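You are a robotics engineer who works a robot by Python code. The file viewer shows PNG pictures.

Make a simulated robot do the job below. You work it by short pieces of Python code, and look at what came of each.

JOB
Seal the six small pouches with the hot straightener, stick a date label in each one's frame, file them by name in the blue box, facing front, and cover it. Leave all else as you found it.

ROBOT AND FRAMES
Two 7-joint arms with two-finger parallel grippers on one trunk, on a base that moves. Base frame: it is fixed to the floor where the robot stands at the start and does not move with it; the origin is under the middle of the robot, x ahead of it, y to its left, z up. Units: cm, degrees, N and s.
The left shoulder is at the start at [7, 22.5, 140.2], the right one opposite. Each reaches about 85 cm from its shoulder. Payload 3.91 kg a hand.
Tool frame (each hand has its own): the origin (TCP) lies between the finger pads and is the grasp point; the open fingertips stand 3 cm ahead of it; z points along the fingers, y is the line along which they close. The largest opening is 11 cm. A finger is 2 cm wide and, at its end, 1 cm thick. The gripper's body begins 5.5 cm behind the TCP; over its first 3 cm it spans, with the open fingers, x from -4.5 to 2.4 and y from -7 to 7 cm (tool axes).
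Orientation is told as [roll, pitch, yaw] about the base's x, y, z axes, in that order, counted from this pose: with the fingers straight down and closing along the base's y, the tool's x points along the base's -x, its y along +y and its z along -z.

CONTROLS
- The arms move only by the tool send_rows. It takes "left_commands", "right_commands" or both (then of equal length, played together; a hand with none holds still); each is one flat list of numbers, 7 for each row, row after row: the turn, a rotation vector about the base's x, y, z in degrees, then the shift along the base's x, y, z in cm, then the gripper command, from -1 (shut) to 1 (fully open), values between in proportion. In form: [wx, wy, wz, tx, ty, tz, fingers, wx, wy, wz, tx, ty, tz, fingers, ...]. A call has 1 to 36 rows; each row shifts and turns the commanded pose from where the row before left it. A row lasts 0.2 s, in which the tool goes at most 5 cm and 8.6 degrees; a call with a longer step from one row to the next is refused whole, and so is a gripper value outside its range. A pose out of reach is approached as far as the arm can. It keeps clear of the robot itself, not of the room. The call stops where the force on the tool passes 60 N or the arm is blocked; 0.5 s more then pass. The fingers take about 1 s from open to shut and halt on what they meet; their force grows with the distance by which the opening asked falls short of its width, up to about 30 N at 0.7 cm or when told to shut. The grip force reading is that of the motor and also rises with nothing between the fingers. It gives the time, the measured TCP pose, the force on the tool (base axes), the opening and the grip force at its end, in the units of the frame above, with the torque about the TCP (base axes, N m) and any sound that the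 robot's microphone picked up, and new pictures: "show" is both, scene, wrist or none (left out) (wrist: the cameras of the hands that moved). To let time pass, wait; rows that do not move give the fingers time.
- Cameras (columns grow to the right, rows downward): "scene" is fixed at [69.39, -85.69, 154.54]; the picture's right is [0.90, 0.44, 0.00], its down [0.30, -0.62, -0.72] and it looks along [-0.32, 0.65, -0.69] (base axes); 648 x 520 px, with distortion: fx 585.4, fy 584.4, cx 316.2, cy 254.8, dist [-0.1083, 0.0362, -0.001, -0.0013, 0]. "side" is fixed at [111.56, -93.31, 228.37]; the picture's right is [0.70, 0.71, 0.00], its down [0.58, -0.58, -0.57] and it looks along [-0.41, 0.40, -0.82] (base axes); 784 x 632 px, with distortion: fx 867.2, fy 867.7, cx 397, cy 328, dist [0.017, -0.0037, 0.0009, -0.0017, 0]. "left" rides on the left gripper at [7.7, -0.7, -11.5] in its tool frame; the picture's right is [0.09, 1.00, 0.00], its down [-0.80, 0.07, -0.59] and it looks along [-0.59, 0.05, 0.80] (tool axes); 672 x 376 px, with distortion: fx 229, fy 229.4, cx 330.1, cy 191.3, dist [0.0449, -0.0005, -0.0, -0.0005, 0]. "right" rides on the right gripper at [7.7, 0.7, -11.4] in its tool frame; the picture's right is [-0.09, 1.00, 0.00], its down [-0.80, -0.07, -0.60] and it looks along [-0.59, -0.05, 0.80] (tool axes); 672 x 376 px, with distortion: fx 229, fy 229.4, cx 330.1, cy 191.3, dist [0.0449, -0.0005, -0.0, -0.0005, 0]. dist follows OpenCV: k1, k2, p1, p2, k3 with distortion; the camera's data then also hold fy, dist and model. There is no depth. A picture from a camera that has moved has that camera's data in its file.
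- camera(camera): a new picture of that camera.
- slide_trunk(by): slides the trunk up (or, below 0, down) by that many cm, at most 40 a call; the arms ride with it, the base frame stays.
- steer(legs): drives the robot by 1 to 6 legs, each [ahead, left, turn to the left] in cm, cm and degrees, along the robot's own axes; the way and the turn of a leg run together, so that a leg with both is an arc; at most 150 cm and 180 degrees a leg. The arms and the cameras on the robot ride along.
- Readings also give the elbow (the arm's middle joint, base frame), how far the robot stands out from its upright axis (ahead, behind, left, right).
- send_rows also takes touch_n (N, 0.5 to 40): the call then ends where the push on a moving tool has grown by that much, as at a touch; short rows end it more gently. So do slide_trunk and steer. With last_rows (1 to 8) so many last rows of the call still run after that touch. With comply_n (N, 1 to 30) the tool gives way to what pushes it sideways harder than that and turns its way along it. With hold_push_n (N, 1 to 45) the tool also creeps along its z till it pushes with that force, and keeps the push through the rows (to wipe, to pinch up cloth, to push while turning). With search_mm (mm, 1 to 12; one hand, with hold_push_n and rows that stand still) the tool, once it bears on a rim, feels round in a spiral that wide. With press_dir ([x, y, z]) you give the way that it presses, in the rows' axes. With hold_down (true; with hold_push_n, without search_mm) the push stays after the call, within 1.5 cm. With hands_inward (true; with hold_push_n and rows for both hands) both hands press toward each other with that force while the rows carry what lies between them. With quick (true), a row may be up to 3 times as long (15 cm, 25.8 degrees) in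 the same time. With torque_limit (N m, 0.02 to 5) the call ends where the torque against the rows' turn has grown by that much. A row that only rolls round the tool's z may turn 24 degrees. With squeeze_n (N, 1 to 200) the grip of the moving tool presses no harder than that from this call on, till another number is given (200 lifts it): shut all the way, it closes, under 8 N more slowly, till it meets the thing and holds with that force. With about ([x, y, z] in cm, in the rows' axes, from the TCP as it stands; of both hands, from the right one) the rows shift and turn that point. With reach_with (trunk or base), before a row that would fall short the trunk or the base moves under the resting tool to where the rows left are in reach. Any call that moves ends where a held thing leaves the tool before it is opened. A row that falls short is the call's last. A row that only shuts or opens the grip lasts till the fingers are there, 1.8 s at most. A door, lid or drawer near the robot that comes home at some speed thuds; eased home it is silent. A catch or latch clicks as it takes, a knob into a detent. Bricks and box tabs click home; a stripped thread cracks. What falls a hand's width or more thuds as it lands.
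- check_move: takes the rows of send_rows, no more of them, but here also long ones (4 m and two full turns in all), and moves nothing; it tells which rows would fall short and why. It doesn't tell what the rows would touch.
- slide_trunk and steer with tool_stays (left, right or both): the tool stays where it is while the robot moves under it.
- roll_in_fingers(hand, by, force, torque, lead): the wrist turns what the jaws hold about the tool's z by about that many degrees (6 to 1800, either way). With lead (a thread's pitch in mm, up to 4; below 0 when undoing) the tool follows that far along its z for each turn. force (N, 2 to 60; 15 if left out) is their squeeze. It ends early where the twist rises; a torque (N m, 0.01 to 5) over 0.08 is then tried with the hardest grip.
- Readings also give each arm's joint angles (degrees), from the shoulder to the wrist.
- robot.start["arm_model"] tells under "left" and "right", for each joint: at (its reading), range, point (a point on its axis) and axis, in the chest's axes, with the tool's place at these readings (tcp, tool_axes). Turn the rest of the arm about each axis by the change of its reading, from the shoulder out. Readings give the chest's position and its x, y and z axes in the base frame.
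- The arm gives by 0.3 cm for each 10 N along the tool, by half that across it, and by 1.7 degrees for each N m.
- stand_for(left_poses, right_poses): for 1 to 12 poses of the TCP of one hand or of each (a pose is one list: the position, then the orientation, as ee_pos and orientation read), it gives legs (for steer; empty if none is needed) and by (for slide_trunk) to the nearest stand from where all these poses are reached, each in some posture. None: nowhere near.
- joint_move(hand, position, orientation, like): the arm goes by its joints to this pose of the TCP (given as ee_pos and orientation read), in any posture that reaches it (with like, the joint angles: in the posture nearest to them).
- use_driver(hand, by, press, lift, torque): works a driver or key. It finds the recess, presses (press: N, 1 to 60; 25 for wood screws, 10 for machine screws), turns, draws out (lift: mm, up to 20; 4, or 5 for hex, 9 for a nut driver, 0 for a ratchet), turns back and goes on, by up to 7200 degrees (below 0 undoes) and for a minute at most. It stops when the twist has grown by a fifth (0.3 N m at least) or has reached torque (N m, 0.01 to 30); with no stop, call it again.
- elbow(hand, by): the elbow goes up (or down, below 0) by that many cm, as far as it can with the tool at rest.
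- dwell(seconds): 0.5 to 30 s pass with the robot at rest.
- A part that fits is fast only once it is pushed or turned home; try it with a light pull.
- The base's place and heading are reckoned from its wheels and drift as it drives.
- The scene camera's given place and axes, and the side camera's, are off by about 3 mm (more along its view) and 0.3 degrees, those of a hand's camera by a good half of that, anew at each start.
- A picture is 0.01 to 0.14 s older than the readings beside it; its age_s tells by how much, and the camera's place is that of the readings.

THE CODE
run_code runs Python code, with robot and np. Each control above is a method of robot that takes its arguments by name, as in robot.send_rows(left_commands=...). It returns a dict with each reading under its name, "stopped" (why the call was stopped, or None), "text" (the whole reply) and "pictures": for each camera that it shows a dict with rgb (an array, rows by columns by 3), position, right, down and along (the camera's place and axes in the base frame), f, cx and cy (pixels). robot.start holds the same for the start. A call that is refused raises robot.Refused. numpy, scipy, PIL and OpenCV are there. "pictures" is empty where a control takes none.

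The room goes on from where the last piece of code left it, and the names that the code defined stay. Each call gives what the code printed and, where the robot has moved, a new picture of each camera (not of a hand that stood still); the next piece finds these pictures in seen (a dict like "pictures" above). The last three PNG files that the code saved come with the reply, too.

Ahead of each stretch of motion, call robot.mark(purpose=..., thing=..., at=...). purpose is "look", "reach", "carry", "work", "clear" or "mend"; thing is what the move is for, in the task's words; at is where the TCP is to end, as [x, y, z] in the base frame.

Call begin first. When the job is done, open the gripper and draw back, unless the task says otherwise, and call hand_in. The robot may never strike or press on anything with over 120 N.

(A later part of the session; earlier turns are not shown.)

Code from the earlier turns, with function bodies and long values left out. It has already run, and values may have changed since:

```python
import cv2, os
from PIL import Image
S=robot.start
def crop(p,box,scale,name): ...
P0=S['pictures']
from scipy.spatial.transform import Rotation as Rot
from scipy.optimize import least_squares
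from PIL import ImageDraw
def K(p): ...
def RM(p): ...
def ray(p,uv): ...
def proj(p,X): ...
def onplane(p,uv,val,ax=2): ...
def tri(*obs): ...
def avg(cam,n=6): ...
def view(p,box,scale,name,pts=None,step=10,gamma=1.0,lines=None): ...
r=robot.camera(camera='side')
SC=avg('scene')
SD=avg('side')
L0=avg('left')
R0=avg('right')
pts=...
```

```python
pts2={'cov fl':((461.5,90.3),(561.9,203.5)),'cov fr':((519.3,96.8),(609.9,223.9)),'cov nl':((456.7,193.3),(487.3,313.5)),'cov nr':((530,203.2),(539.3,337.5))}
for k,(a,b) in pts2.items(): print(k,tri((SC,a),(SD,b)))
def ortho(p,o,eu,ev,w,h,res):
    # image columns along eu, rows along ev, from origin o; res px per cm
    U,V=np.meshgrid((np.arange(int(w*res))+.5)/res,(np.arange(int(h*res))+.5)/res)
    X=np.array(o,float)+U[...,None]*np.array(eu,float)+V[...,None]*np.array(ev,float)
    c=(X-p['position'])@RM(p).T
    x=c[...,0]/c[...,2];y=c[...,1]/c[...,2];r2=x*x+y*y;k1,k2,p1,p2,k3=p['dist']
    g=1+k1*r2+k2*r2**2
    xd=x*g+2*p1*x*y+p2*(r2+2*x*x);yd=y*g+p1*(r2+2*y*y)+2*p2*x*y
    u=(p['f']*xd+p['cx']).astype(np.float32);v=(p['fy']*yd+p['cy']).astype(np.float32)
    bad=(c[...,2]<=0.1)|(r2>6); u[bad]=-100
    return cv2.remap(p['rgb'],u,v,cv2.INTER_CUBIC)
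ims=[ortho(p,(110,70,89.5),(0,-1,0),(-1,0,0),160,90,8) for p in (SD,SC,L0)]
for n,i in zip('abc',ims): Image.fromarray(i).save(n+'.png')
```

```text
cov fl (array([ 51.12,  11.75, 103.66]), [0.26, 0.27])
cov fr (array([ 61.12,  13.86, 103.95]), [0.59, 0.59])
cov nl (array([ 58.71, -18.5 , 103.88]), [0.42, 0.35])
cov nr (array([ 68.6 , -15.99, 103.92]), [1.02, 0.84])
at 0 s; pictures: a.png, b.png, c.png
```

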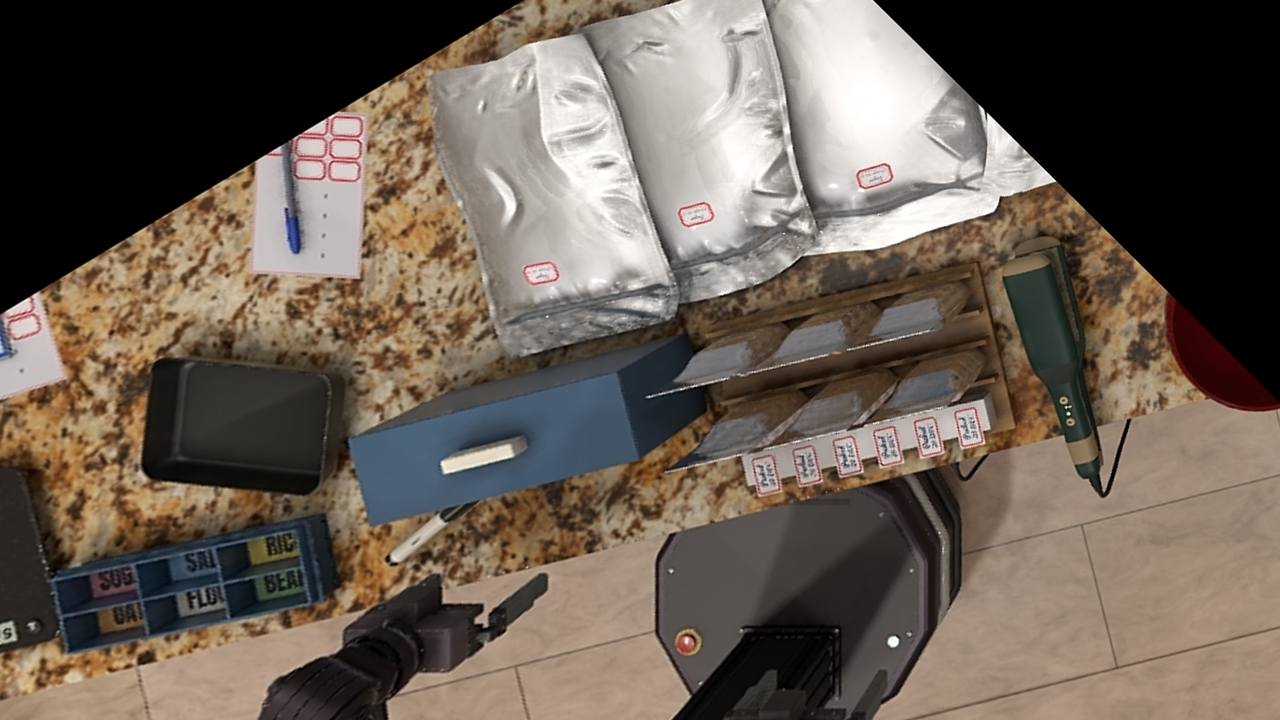

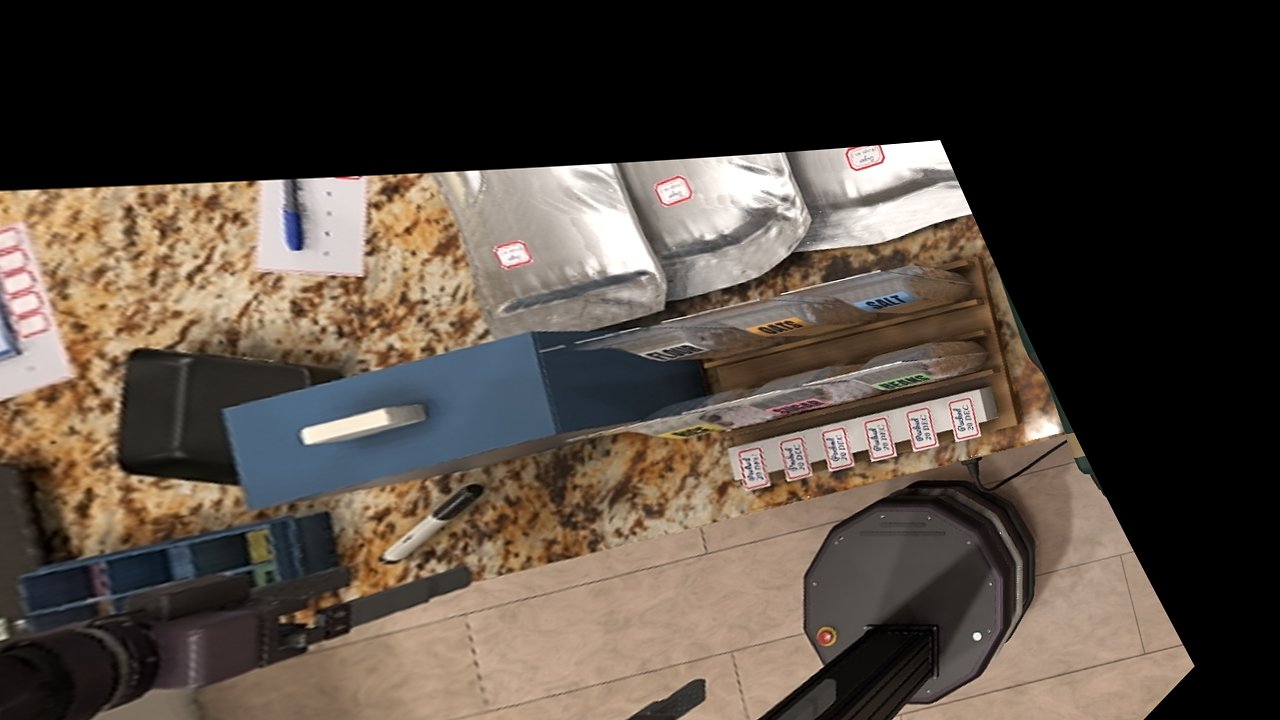

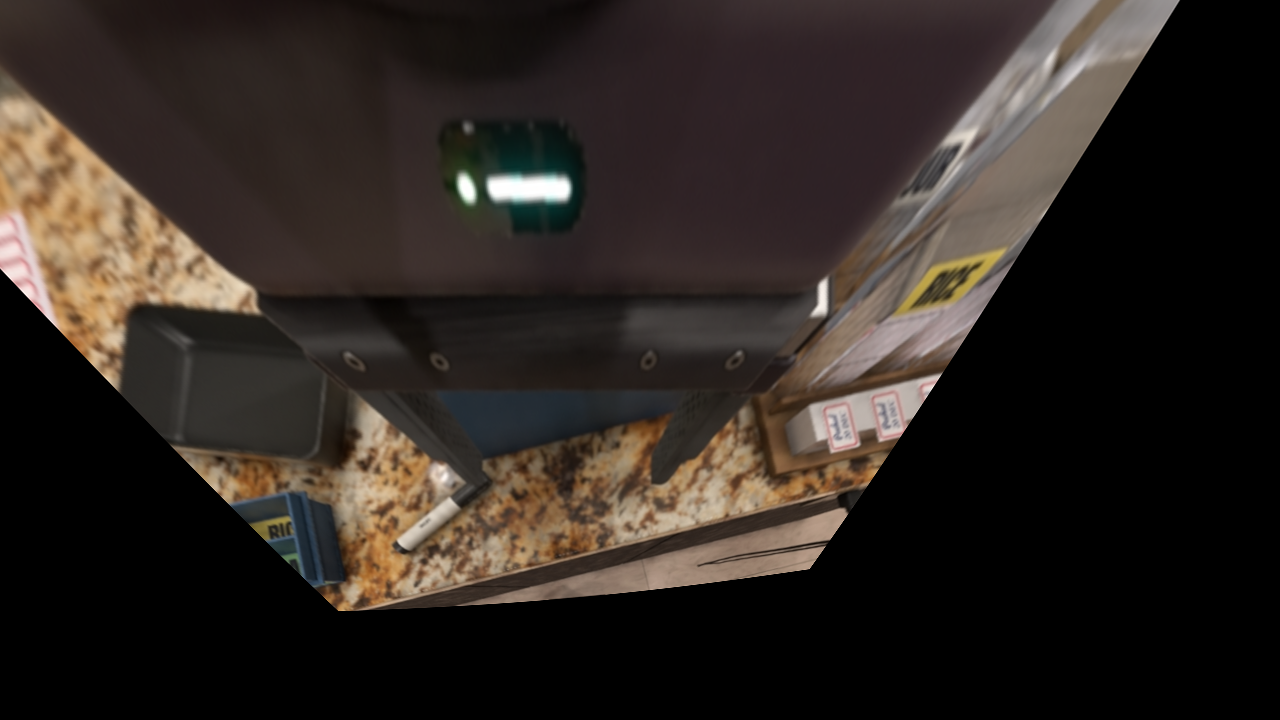

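```python
def gray(a): 
    g=cv2.cvtColor(a,cv2.COLOR_RGB2GRAY).astype(np.float32); return cv2.GaussianBlur(g,(0,0),1.2)-cv2.GaussianBlur(g,(0,0),10)
def match(pa,pb,centers,z,half=2.5,srch=2.5,res=8,thr=0.75):
    out=[]
    for cx,cy in centers:
        A=ortho(pa,(cx-half,cy-half,z),(1,0,0),(0,1,0),2*half,2*half,res)
        B=ortho(pb,(cx-half-srch,cy-half-srch,z),(1,0,0),(0,1,0),2*(half+srch),2*(half+srch),res)
        if (A.sum(2)==0).mean()>0.01 or A.std()<12: continue
        m=cv2.matchTemplate(gray(B),gray(A),cv2.TM_CCOEFF_NORMED)
        j,i=np.unravel_index(m.argmax(),m.shape)
        if m[j,i]<thr or min(i,j)==0 or i==m.shape[1]-1 or j==m.shape[0]-1: continue
        di=.5*(m[j,i-1]-m[j,i+1])/(m[j,i-1]-2*m[j,i]+m[j,i+1]);dj=.5*(m[j-1,i]-m[j+1,i])/(m[j-1,i]-2*m[j,i]+m[j+1,i])
        dx=(i+di)/res-srch;dy=(j+dj)/res-srch
        out.append((proj(pa,(cx,cy,z))[0],proj(pb,(cx+dx,cy+dy,z))[0],(cx,cy),(dx,dy),m[j,i]))
    return out
def px2w(u,v): return (110-v/8,70-u/8)
cent=[px2w(*a) for a in [(560,525),(600,510),(640,500),(680,490),(500,545),(460,555),(370,560),(400,350),(400,300),(400,250),(400,200),(200,250),(150,300),(200,310),(120,250),(100,330),(300,310),(440,330),(90,420),(380,530),(520,520),(220,200)]]
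M1=match(SD,SC,cent,89.5,half=2)
M2=match(SD,L0,cent,89.5,half=2)
for M in (M1,M2):
    for m in M: print(np.array(m[2]),np.array(m[3]),round(m[4],2))
    print()
view(SC,(160,170,290,280),8,'a.png',pts=[np.array(S['right_ee_pos'])+[0,s*6,-3] for s in(-1,1)],gamma=.6)
view(SD,(240,240,360,340),8,'b.png',pts=[np.array(S['right_ee_pos'])+[0,s*6,-3] for s in(-1,1)],gamma=.6)
view(SD,(440,160,560,260),8,'c.png',pts=[np.array(S['left_ee_pos'])+[0,s*6,-3] for s in(-1,1)],gamma=.6)
```

```text
[44.38  0.  ] [ 0.15 -0.36] 0.97
[46.25 -5.  ] [ 0.15 -0.33] 0.99
[ 47.5 -10. ] [ 0.13 -0.31] 0.95
[ 48.75 -15.  ] [ 0.12 -0.3 ] 0.95
[41.88  7.5 ] [ 0.14 -0.4 ] 0.97
[40.62 12.5 ] [ 0.14 -0.43] 0.88
[66.25 20.  ] [ 0.25 -0.44] 0.95
[72.5 20. ] [ 0.27 -0.44] 0.97
[78.75 20.  ] [ 0.25 -0.42] 0.97
[85. 20.] [ 0.27 -0.42] 0.97
[78.75 45.  ] [ 0.2  -0.68] 0.96
[72.5  51.25] [ 0.22 -0.78] 0.95
[71.25 45.  ] [ 0.21 -0.67] 0.94
[68.75 57.5 ] [ 0.21 -0.92] 0.94
[71.25 32.5 ] [ 0.24 -0.53] 0.97
[68.75 15.  ] [ 0.25 -0.42] 0.98
[57.5  58.75] [ 0.19 -0.89] 0.91
[45.  5.] [ 0.15 -0.38] 0.96

[44.38  0.  ] [ 0.92 -1.38] 0.95
[46.25 -5.  ] [ 0.94 -1.54] 0.98
[ 48.75 -15.  ] [ 1.07 -1.89] 0.85
[41.88  7.5 ] [ 0.84 -1.16] 0.97
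[40.62 12.5 ] [ 0.79 -1.03] 0.95
[40.   23.75] [ 0.79 -0.79] 0.95
[68.75 57.5 ] [ 1.34 -0.57] 0.85
[45.  5.] [ 0.89 -1.24] 0.94
at 0 s; pictures: a.png, b.png, c.png
```

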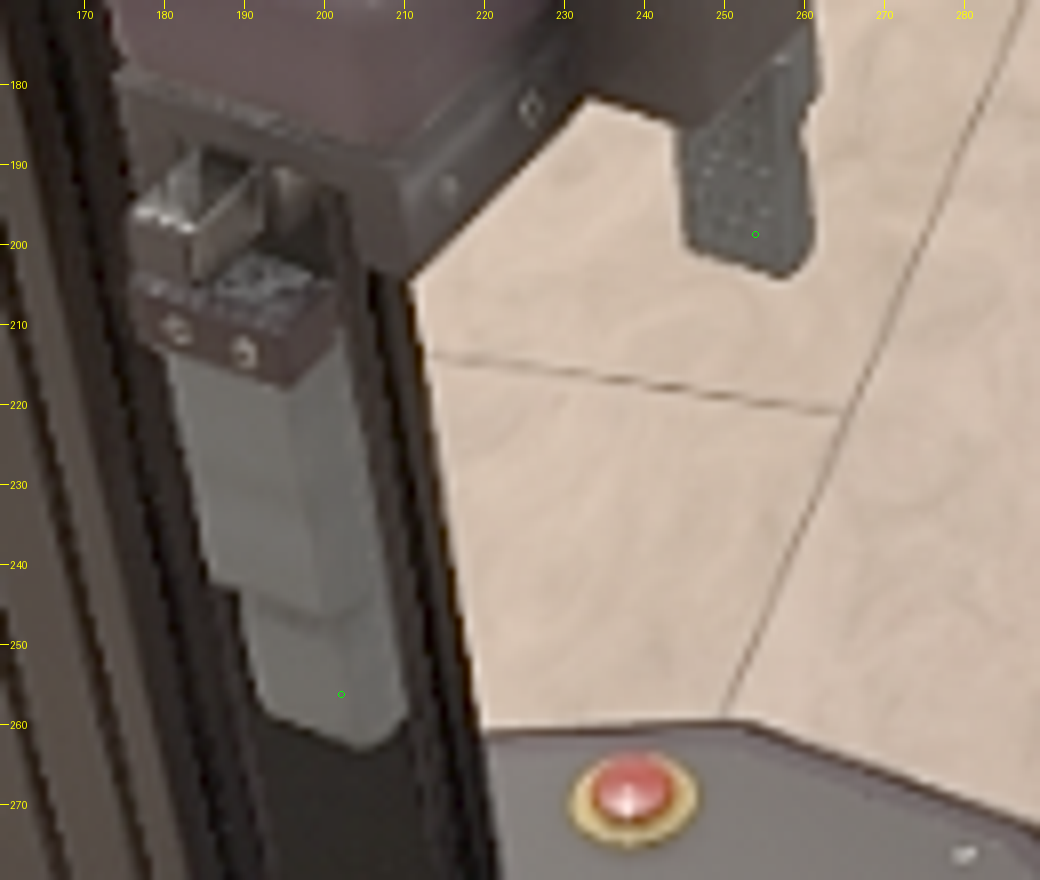

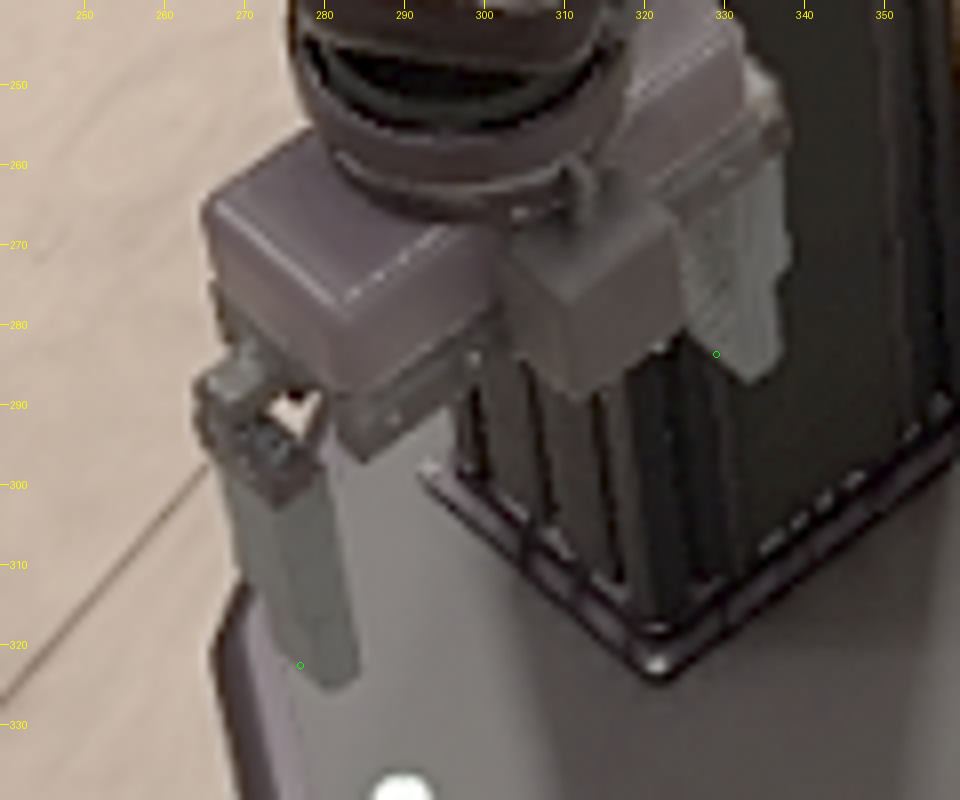

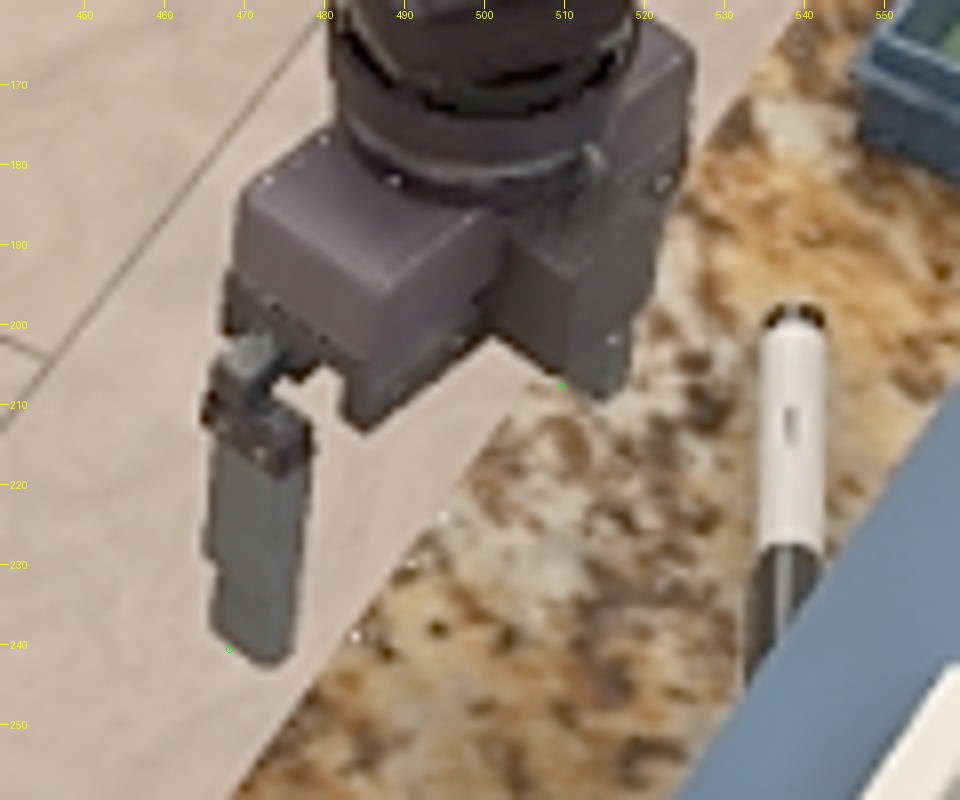

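```python
R00=np.array([[-1,0,0],[0,1,0],[0,0,-1.]])
def o2R(o): return Rot.from_euler('xyz',o,degrees=True).as_matrix()@R00
def R2o(R): return Rot.from_matrix(R@R00.T).as_euler('xyz',degrees=True)
for p,n in ((SC,'scene'),(SD,'side'),(L0,'left'),(R0,'right')): p['name']=n
COR={n:np.zeros(6) for n in ('scene','side','left','right')}
def corr(p,c=None):
    if 'raw' in p: p=p['raw']
    c=COR[p['name']] if c is None else c
    R=RM(p); q=dict(p); q['raw']=p
    R2=Rot.from_rotvec(np.radians(c[:3])).as_matrix()@R
    q['right'],q['down'],q['along']=R2; q['position']=np.array(p['position'])+R.T@c[3:]
    return q
def tool(r,h,v): return np.array(r[h+'_ee_pos'])+o2R(r[h+'_orientation'])@np.array(v,float)
KNOWN=[(SC,(201.4,258.9),tool(S,'right',(0,-6,3)),1),(SC,(253.5,200.5),tool(S,'right',(0,6,3)),1),
(SD,(278.7,322.4),tool(S,'right',(0,-6,3)),.7),(SD,(331,283.5),tool(S,'right',(0,6,3)),1),(SD,(471.1,239.3),tool(S,'left',(0,-6,3)),.7)]
PLANE=[[(SD,m[0]),(SC,m[1])] for m in M1]+[[(SD,m[0]),(L0,m[1])] for m in M2]
FREE=[[(SC,a),(SD,b)] for k,(a,b) in {**pts,**pts2}.items()]
FREE+= [[(SC,(461.5,90.3)),(SD,(561.9,203.5))]]
def ba(verbose=True):
    global ZC
    names=list(COR)
    def res(x):
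        C={n:x[6*i:6*i+6] for i,n in enumerate(names)}; z=x[-1]; cache={}
        def cc(p):
            if id(p) not in cache: cache[id(p)]=corr(p,C[p['name']])
            return cache[id(p)]
        r=[]
        for n in names:
            s=1 if n in('scene','side') else .6
            r+=list(C[n][:3]/(.25*s))+list(C[n][3:]/(np.array([.25,.25,.4])*s))
        for p,uv,X,s in KNOWN: r+=list((proj(cc(p),X)[0]-uv)/s)
        for ob in PLANE:
            X=np.mean([onplane(cc(p),uv,z) for p,uv in ob],0)
            for p,uv in ob: r+=list((proj(cc(p),X)[0]-uv)/.25)
        for ob in FREE:
            X,_=tri(*[(cc(p),uv) for p,uv in ob])
            for p,uv in ob: r+=list((proj(cc(p),X)[0]-uv)/.5)
        return np.array(r)
    x0=np.r_[np.concatenate([COR[n] for n in names]),globals().get('ZC',89.5)]
    s=least_squares(res,x0,loss='soft_l1',f_scale=2,diff_step=None,x_scale=.1)
    for i,n in enumerate(names): COR[n]=s.x[6*i:6*i+6]
    ZC=s.x[-1]
    sd=np.sqrt(np.diag(np.linalg.inv(s.jac.T@s.jac)))
    if verbose: print(COR,ZC,sd[-1],np.sqrt(np.mean(s.fun**2)))
ba()
sc,sd,l0,r0=[corr(p) for p in (SC,SD,L0,R0)]
for k,(a,b) in {**pts,**pts2}.items(): print(k,tri((sc,a),(sd,b)))
view(R0,(120,60,560,320),3,'a.png',gamma=.6,step=20,pts=[tool(S,'right',(sx,s*5.5,3)) for s in(-1,1) for sx in (-1,1)])
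view(L0,(120,60,560,320),3,'b.png',gamma=.6,step=20,pts=[tool(S,'left',(sx,s*5.5,3)) for s in(-1,1) for sx in (-1,1)])
```

```text
{'scene': array([-0.25, -0.14,  0.01, -0.12,  0.05,  0.17]), 'side': array([ 0.05,  0.16, -0.09,  0.06, -0.01,  0.19]), 'left': array([ 0.13, -0.24, -0.13, -0.05, -0.02, -0.15]), 'right': array([0., 0., 0., 0., 0., 0.])} 90.78451881053695 0.1370002207059042 0.3069490565760115
lab1 nl (array([ 56.54, -55.03,  94.89]), [0.18, 0.1])
lab1 fl (array([ 55.76, -52.1 ,  94.71]), [0.28, 0.2])
ledge nl (array([ 58.21, -55.6 ,  94.67]), [0.21, 0.15])
ledge nr (array([ 61.86, -54.73,  94.75]), [0.14, 0.07])
ledge nrb (array([ 61.89, -54.91,  92.33]), [0.2, 0.11])
board l (array([ 57.18, -57.78,  91.47]), [0.11, 0.09])
board r (array([ 77.44, -53.22,  91.99]), [0.24, 0.13])
beans top (array([ 65.94, -54.57, 107.93]), [0.59, 0.34])
salt top (array([ 74.15, -52.74, 107.84]), [0.37, 0.24])
cov fl (array([ 51.5 ,  10.26, 104.85]), [0.22, 0.17])
cov fr (array([ 61.34,  12.42, 105.06]), [0.05, 0.01])
cov nl (array([ 58.91, -19.48, 104.93]), [0.24, 0.18])
cov nr (array([ 68.65, -16.91, 104.85]), [0.13, 0.11])
at 0 s; pictures: a.png, b.png
```

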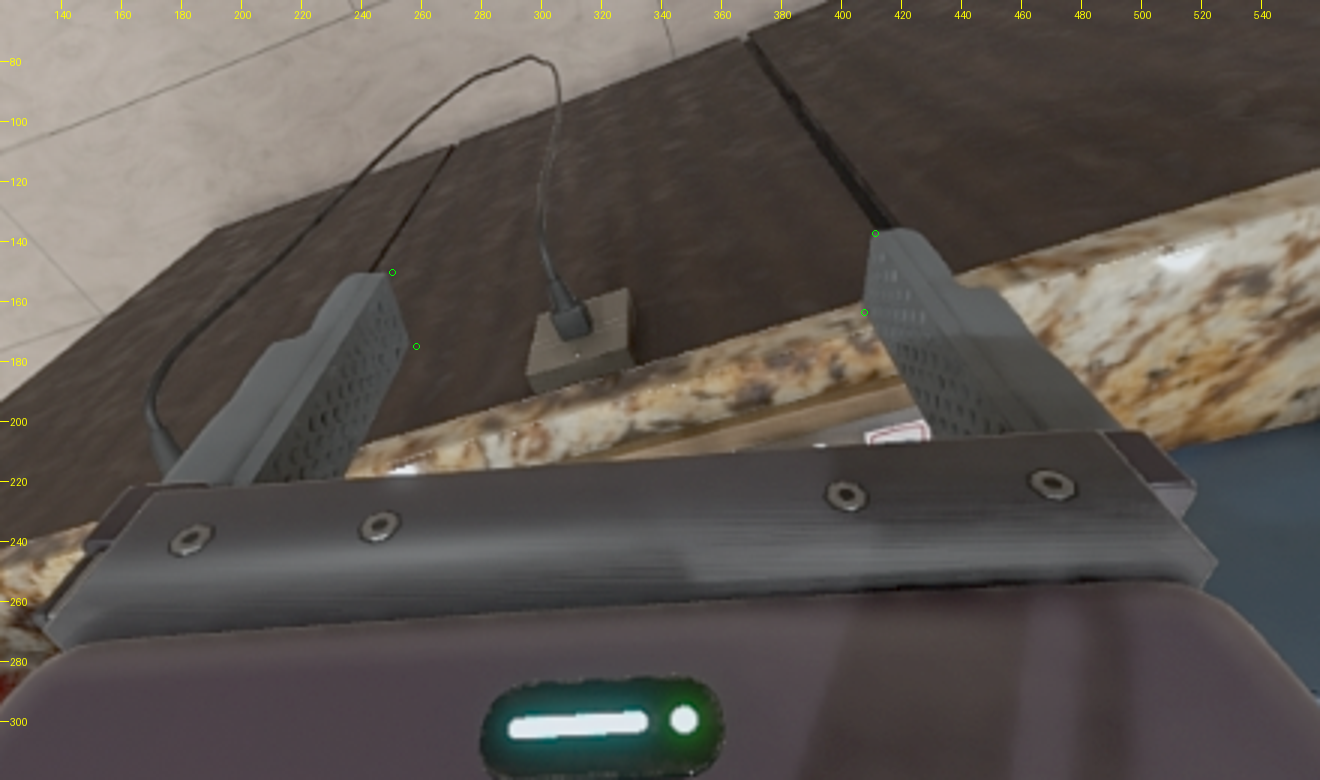

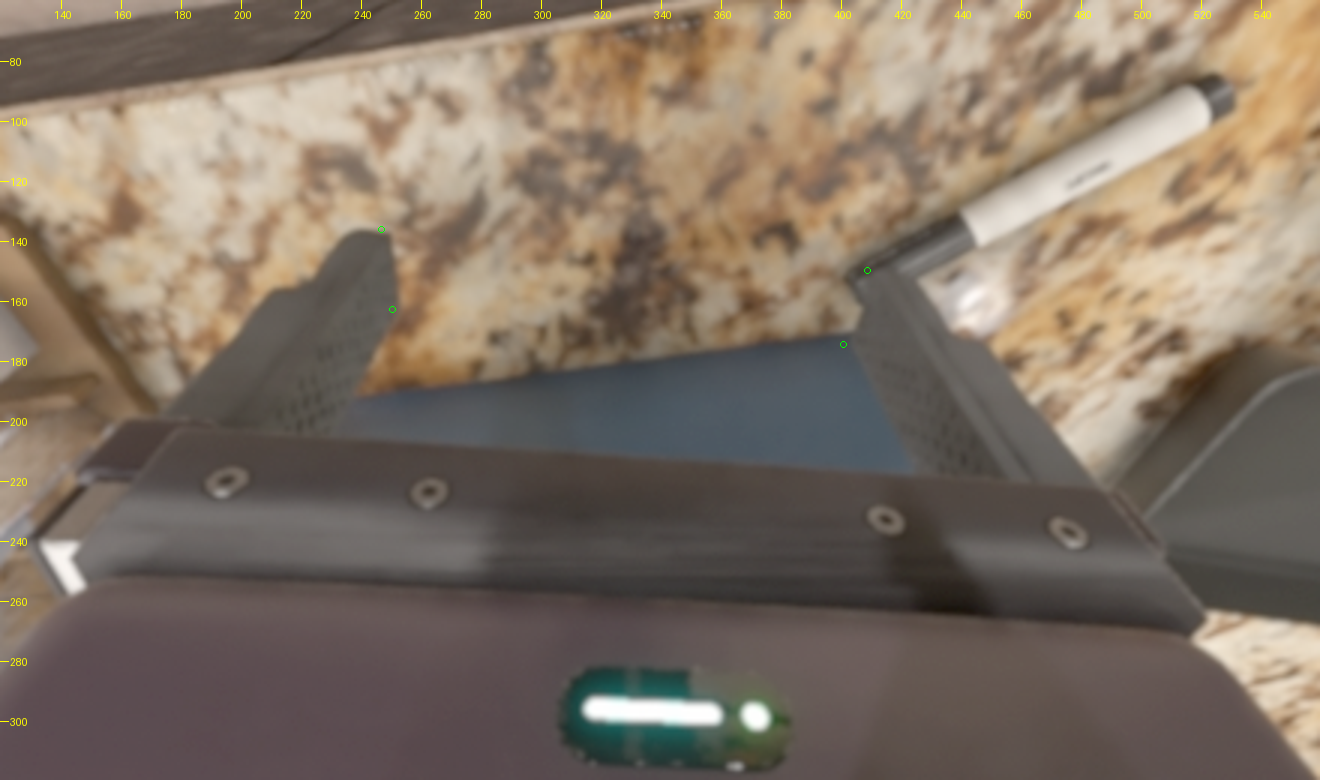

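```python
TH=np.radians(13.0)
def Rz(a): return Rot.from_euler('z',a,degrees=True).as_matrix()
def Rx(a): return Rot.from_euler('x',a,degrees=True).as_matrix()
def Ry(a): return Rot.from_euler('y',a,degrees=True).as_matrix()
RC=Rz(13.0)
def W(*a): return RC@np.array(a if len(a)==3 else a[0],float)
def C(X): return RC.T@np.array(X,float)
def oview(p,plane,val,a0,a1,b0,b1,res,name=None,gamma=1,step=1,frame=None,ret=False):
    # plane 'z': cols -v (a: v from a0 down to a1), rows -u (b: u from b0 down to b1); plane 'u': cols -v, rows -z ; plane 'v': cols +u, rows -z
    F=RC if frame is None else frame
    if plane=='z': o=F@[b0,a0,val];eu=F@[0,-1,0];ev=F@[-1,0,0];sa=-1
    if plane=='u': o=F@[val,a0,b0];eu=F@[0,-1,0];ev=F@[0,0,-1];sa=-1
    if plane=='v': o=F@[a0,val,b0];eu=F@[1,0,0];ev=F@[0,0,-1];sa=1
    a=ortho(p,o,eu,ev,abs(a1-a0),abs(b1-b0),res)
    if gamma!=1: a=(255*(a/255.)**gamma).astype(np.uint8)
    im=Image.fromarray(a);d=ImageDraw.Draw(im)
    for t in np.arange(np.ceil(min(a0,a1)/step)*step,max(a0,a1),step):
        X=(t-a0)*sa*res; d.line([(X,0),(X,8)],fill=(255,255,0)); d.text((X-8,9),'%g'%t,fill=(255,255,0))
    for t in np.arange(np.ceil(b1/step)*step,b0,step):
        Y=(b0-t)*res; d.line([(0,Y),(8,Y)],fill=(255,255,0)); d.text((10,Y-5),'%g'%t,fill=(255,255,0))
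    if name: im.save(name)
    return im
def stack(ims,name,vert=True):
    if vert:
        o=Image.new('RGB',(max(i.width for i in ims),sum(i.height for i in ims)));y=0
        for i in ims:o.paste(i,(0,y));y+=i.height
    else:
        o=Image.new('RGB',(sum(i.width for i in ims),max(i.height for i in ims)));y=0
        for i in ims:o.paste(i,(y,0));y+=i.width
    o.save(name)
for k,(a,b) in {**pts,**pts2}.items(): print(k,C(tri((sc,a),(sd,b))[0]))
stack([oview(p,'z',94.75,-30,-72,52,38,30) for p in (sc,sd,l0)],'a.png')
stack([oview(p,'z',107.9,-30,-72,66,46,30) for p in (sc,sd)],'b.png')
stack([oview(p,'z',90.8,60,-95,66,32,9,step=5) for p in (sc,sd,l0,r0)],'c.png')
```

```text
lab1 nl [ 42.71 -66.34  94.89]
lab1 fl [ 42.61 -63.3   94.71]
ledge nl [ 44.21 -67.26  94.67]
ledge nr [ 47.96 -67.25  94.75]
ledge nrb [ 47.95 -67.42  92.33]
board l [ 42.72 -69.16  91.47]
board r [ 63.49 -69.28  91.99]
beans top [ 51.97 -68.   107.93]
salt top [ 60.38 -68.07 107.84]
cov fl [ 52.49  -1.59 104.85]
cov fr [ 62.56  -1.7  105.06]
cov nl [ 53.02 -32.23 104.93]
cov nr [ 63.09 -31.92 104.85]
at 0 s; pictures: a.png, b.png, c.png
```

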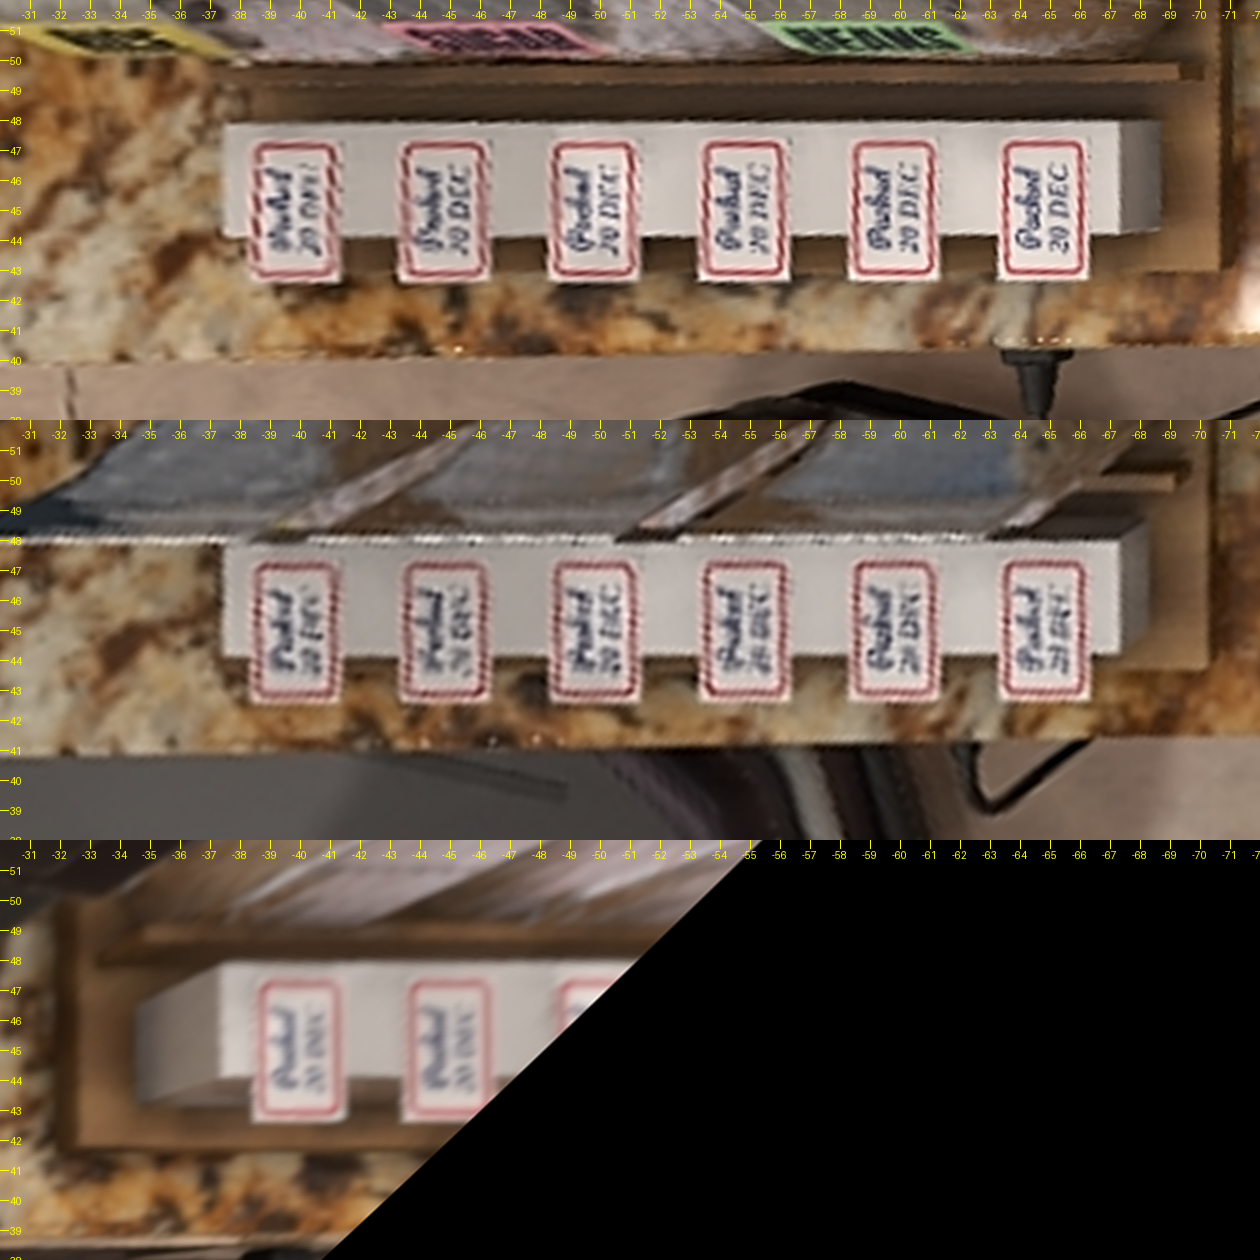

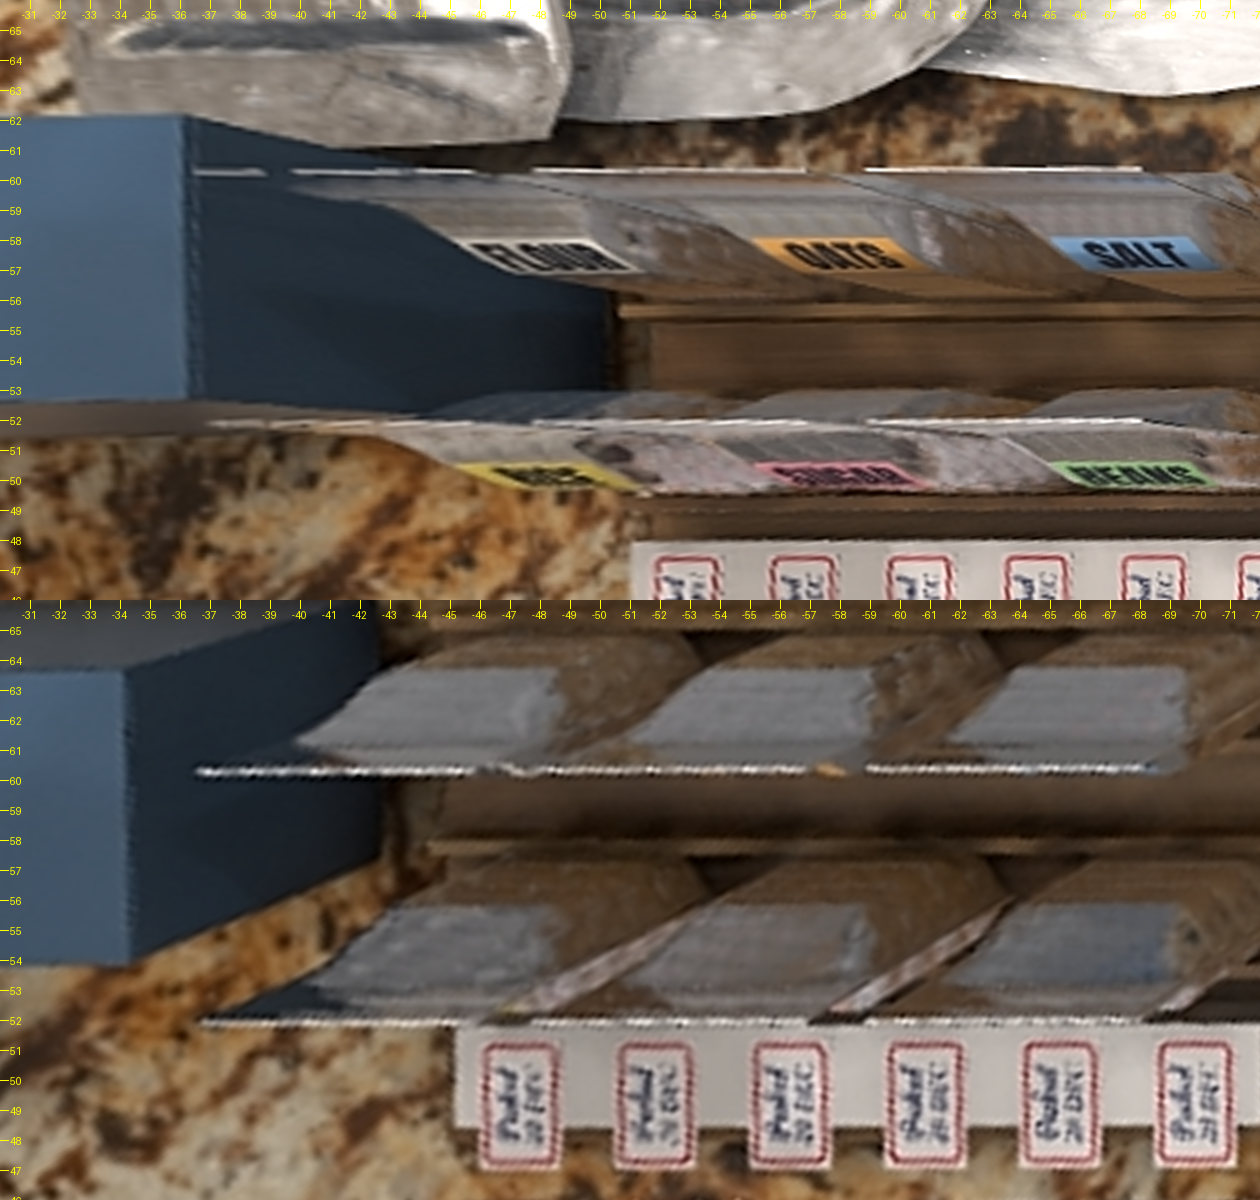

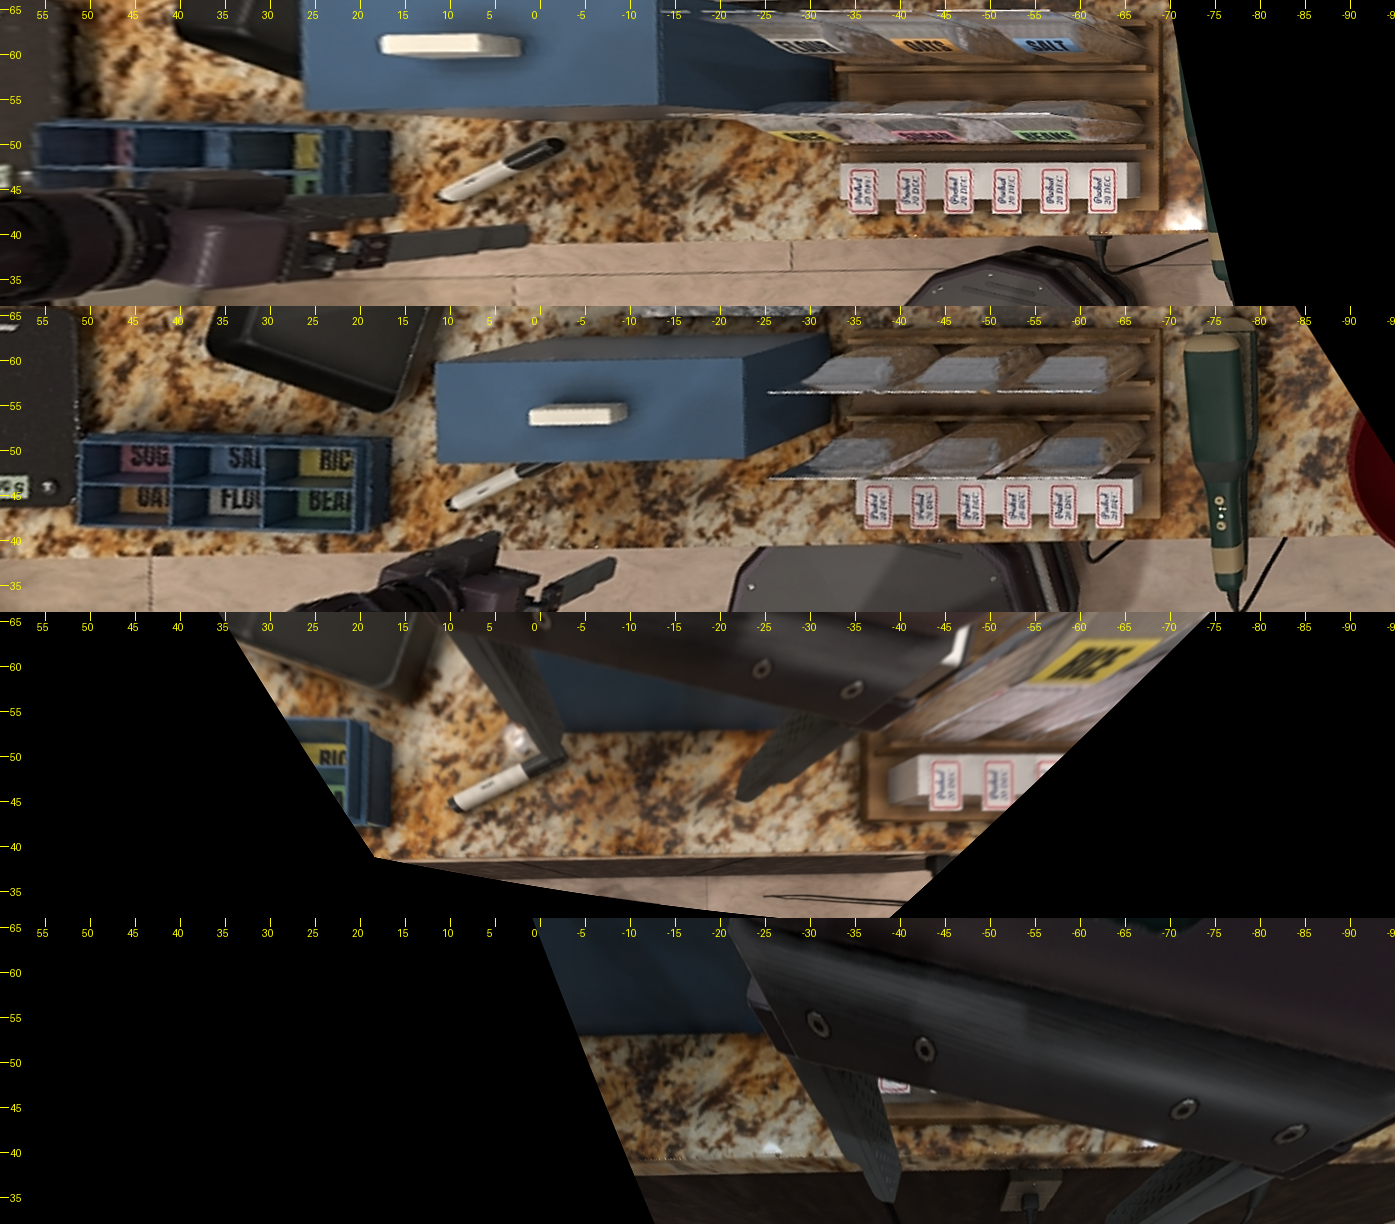

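```python
stack([oview(l0,'u',50.2,-34,-52,110,90,40,gamma=.7),oview(l0,'u',51.95,-34,-52,110,90,40,gamma=.7)],'a.png',vert=False)
stack([oview(sc,'u',58.55,-44,-72,110,90,28,gamma=.7),oview(sc,'u',60.3,-44,-72,110,90,28,gamma=.7)],'b.png')
stack([oview(sd,'z',z,-70,-85,68,30,26,gamma=.6) for z in (92.5,94,96)],'c.png',vert=False)
```

```text
at 0 s; pictures: a.png, b.png, c.png
```

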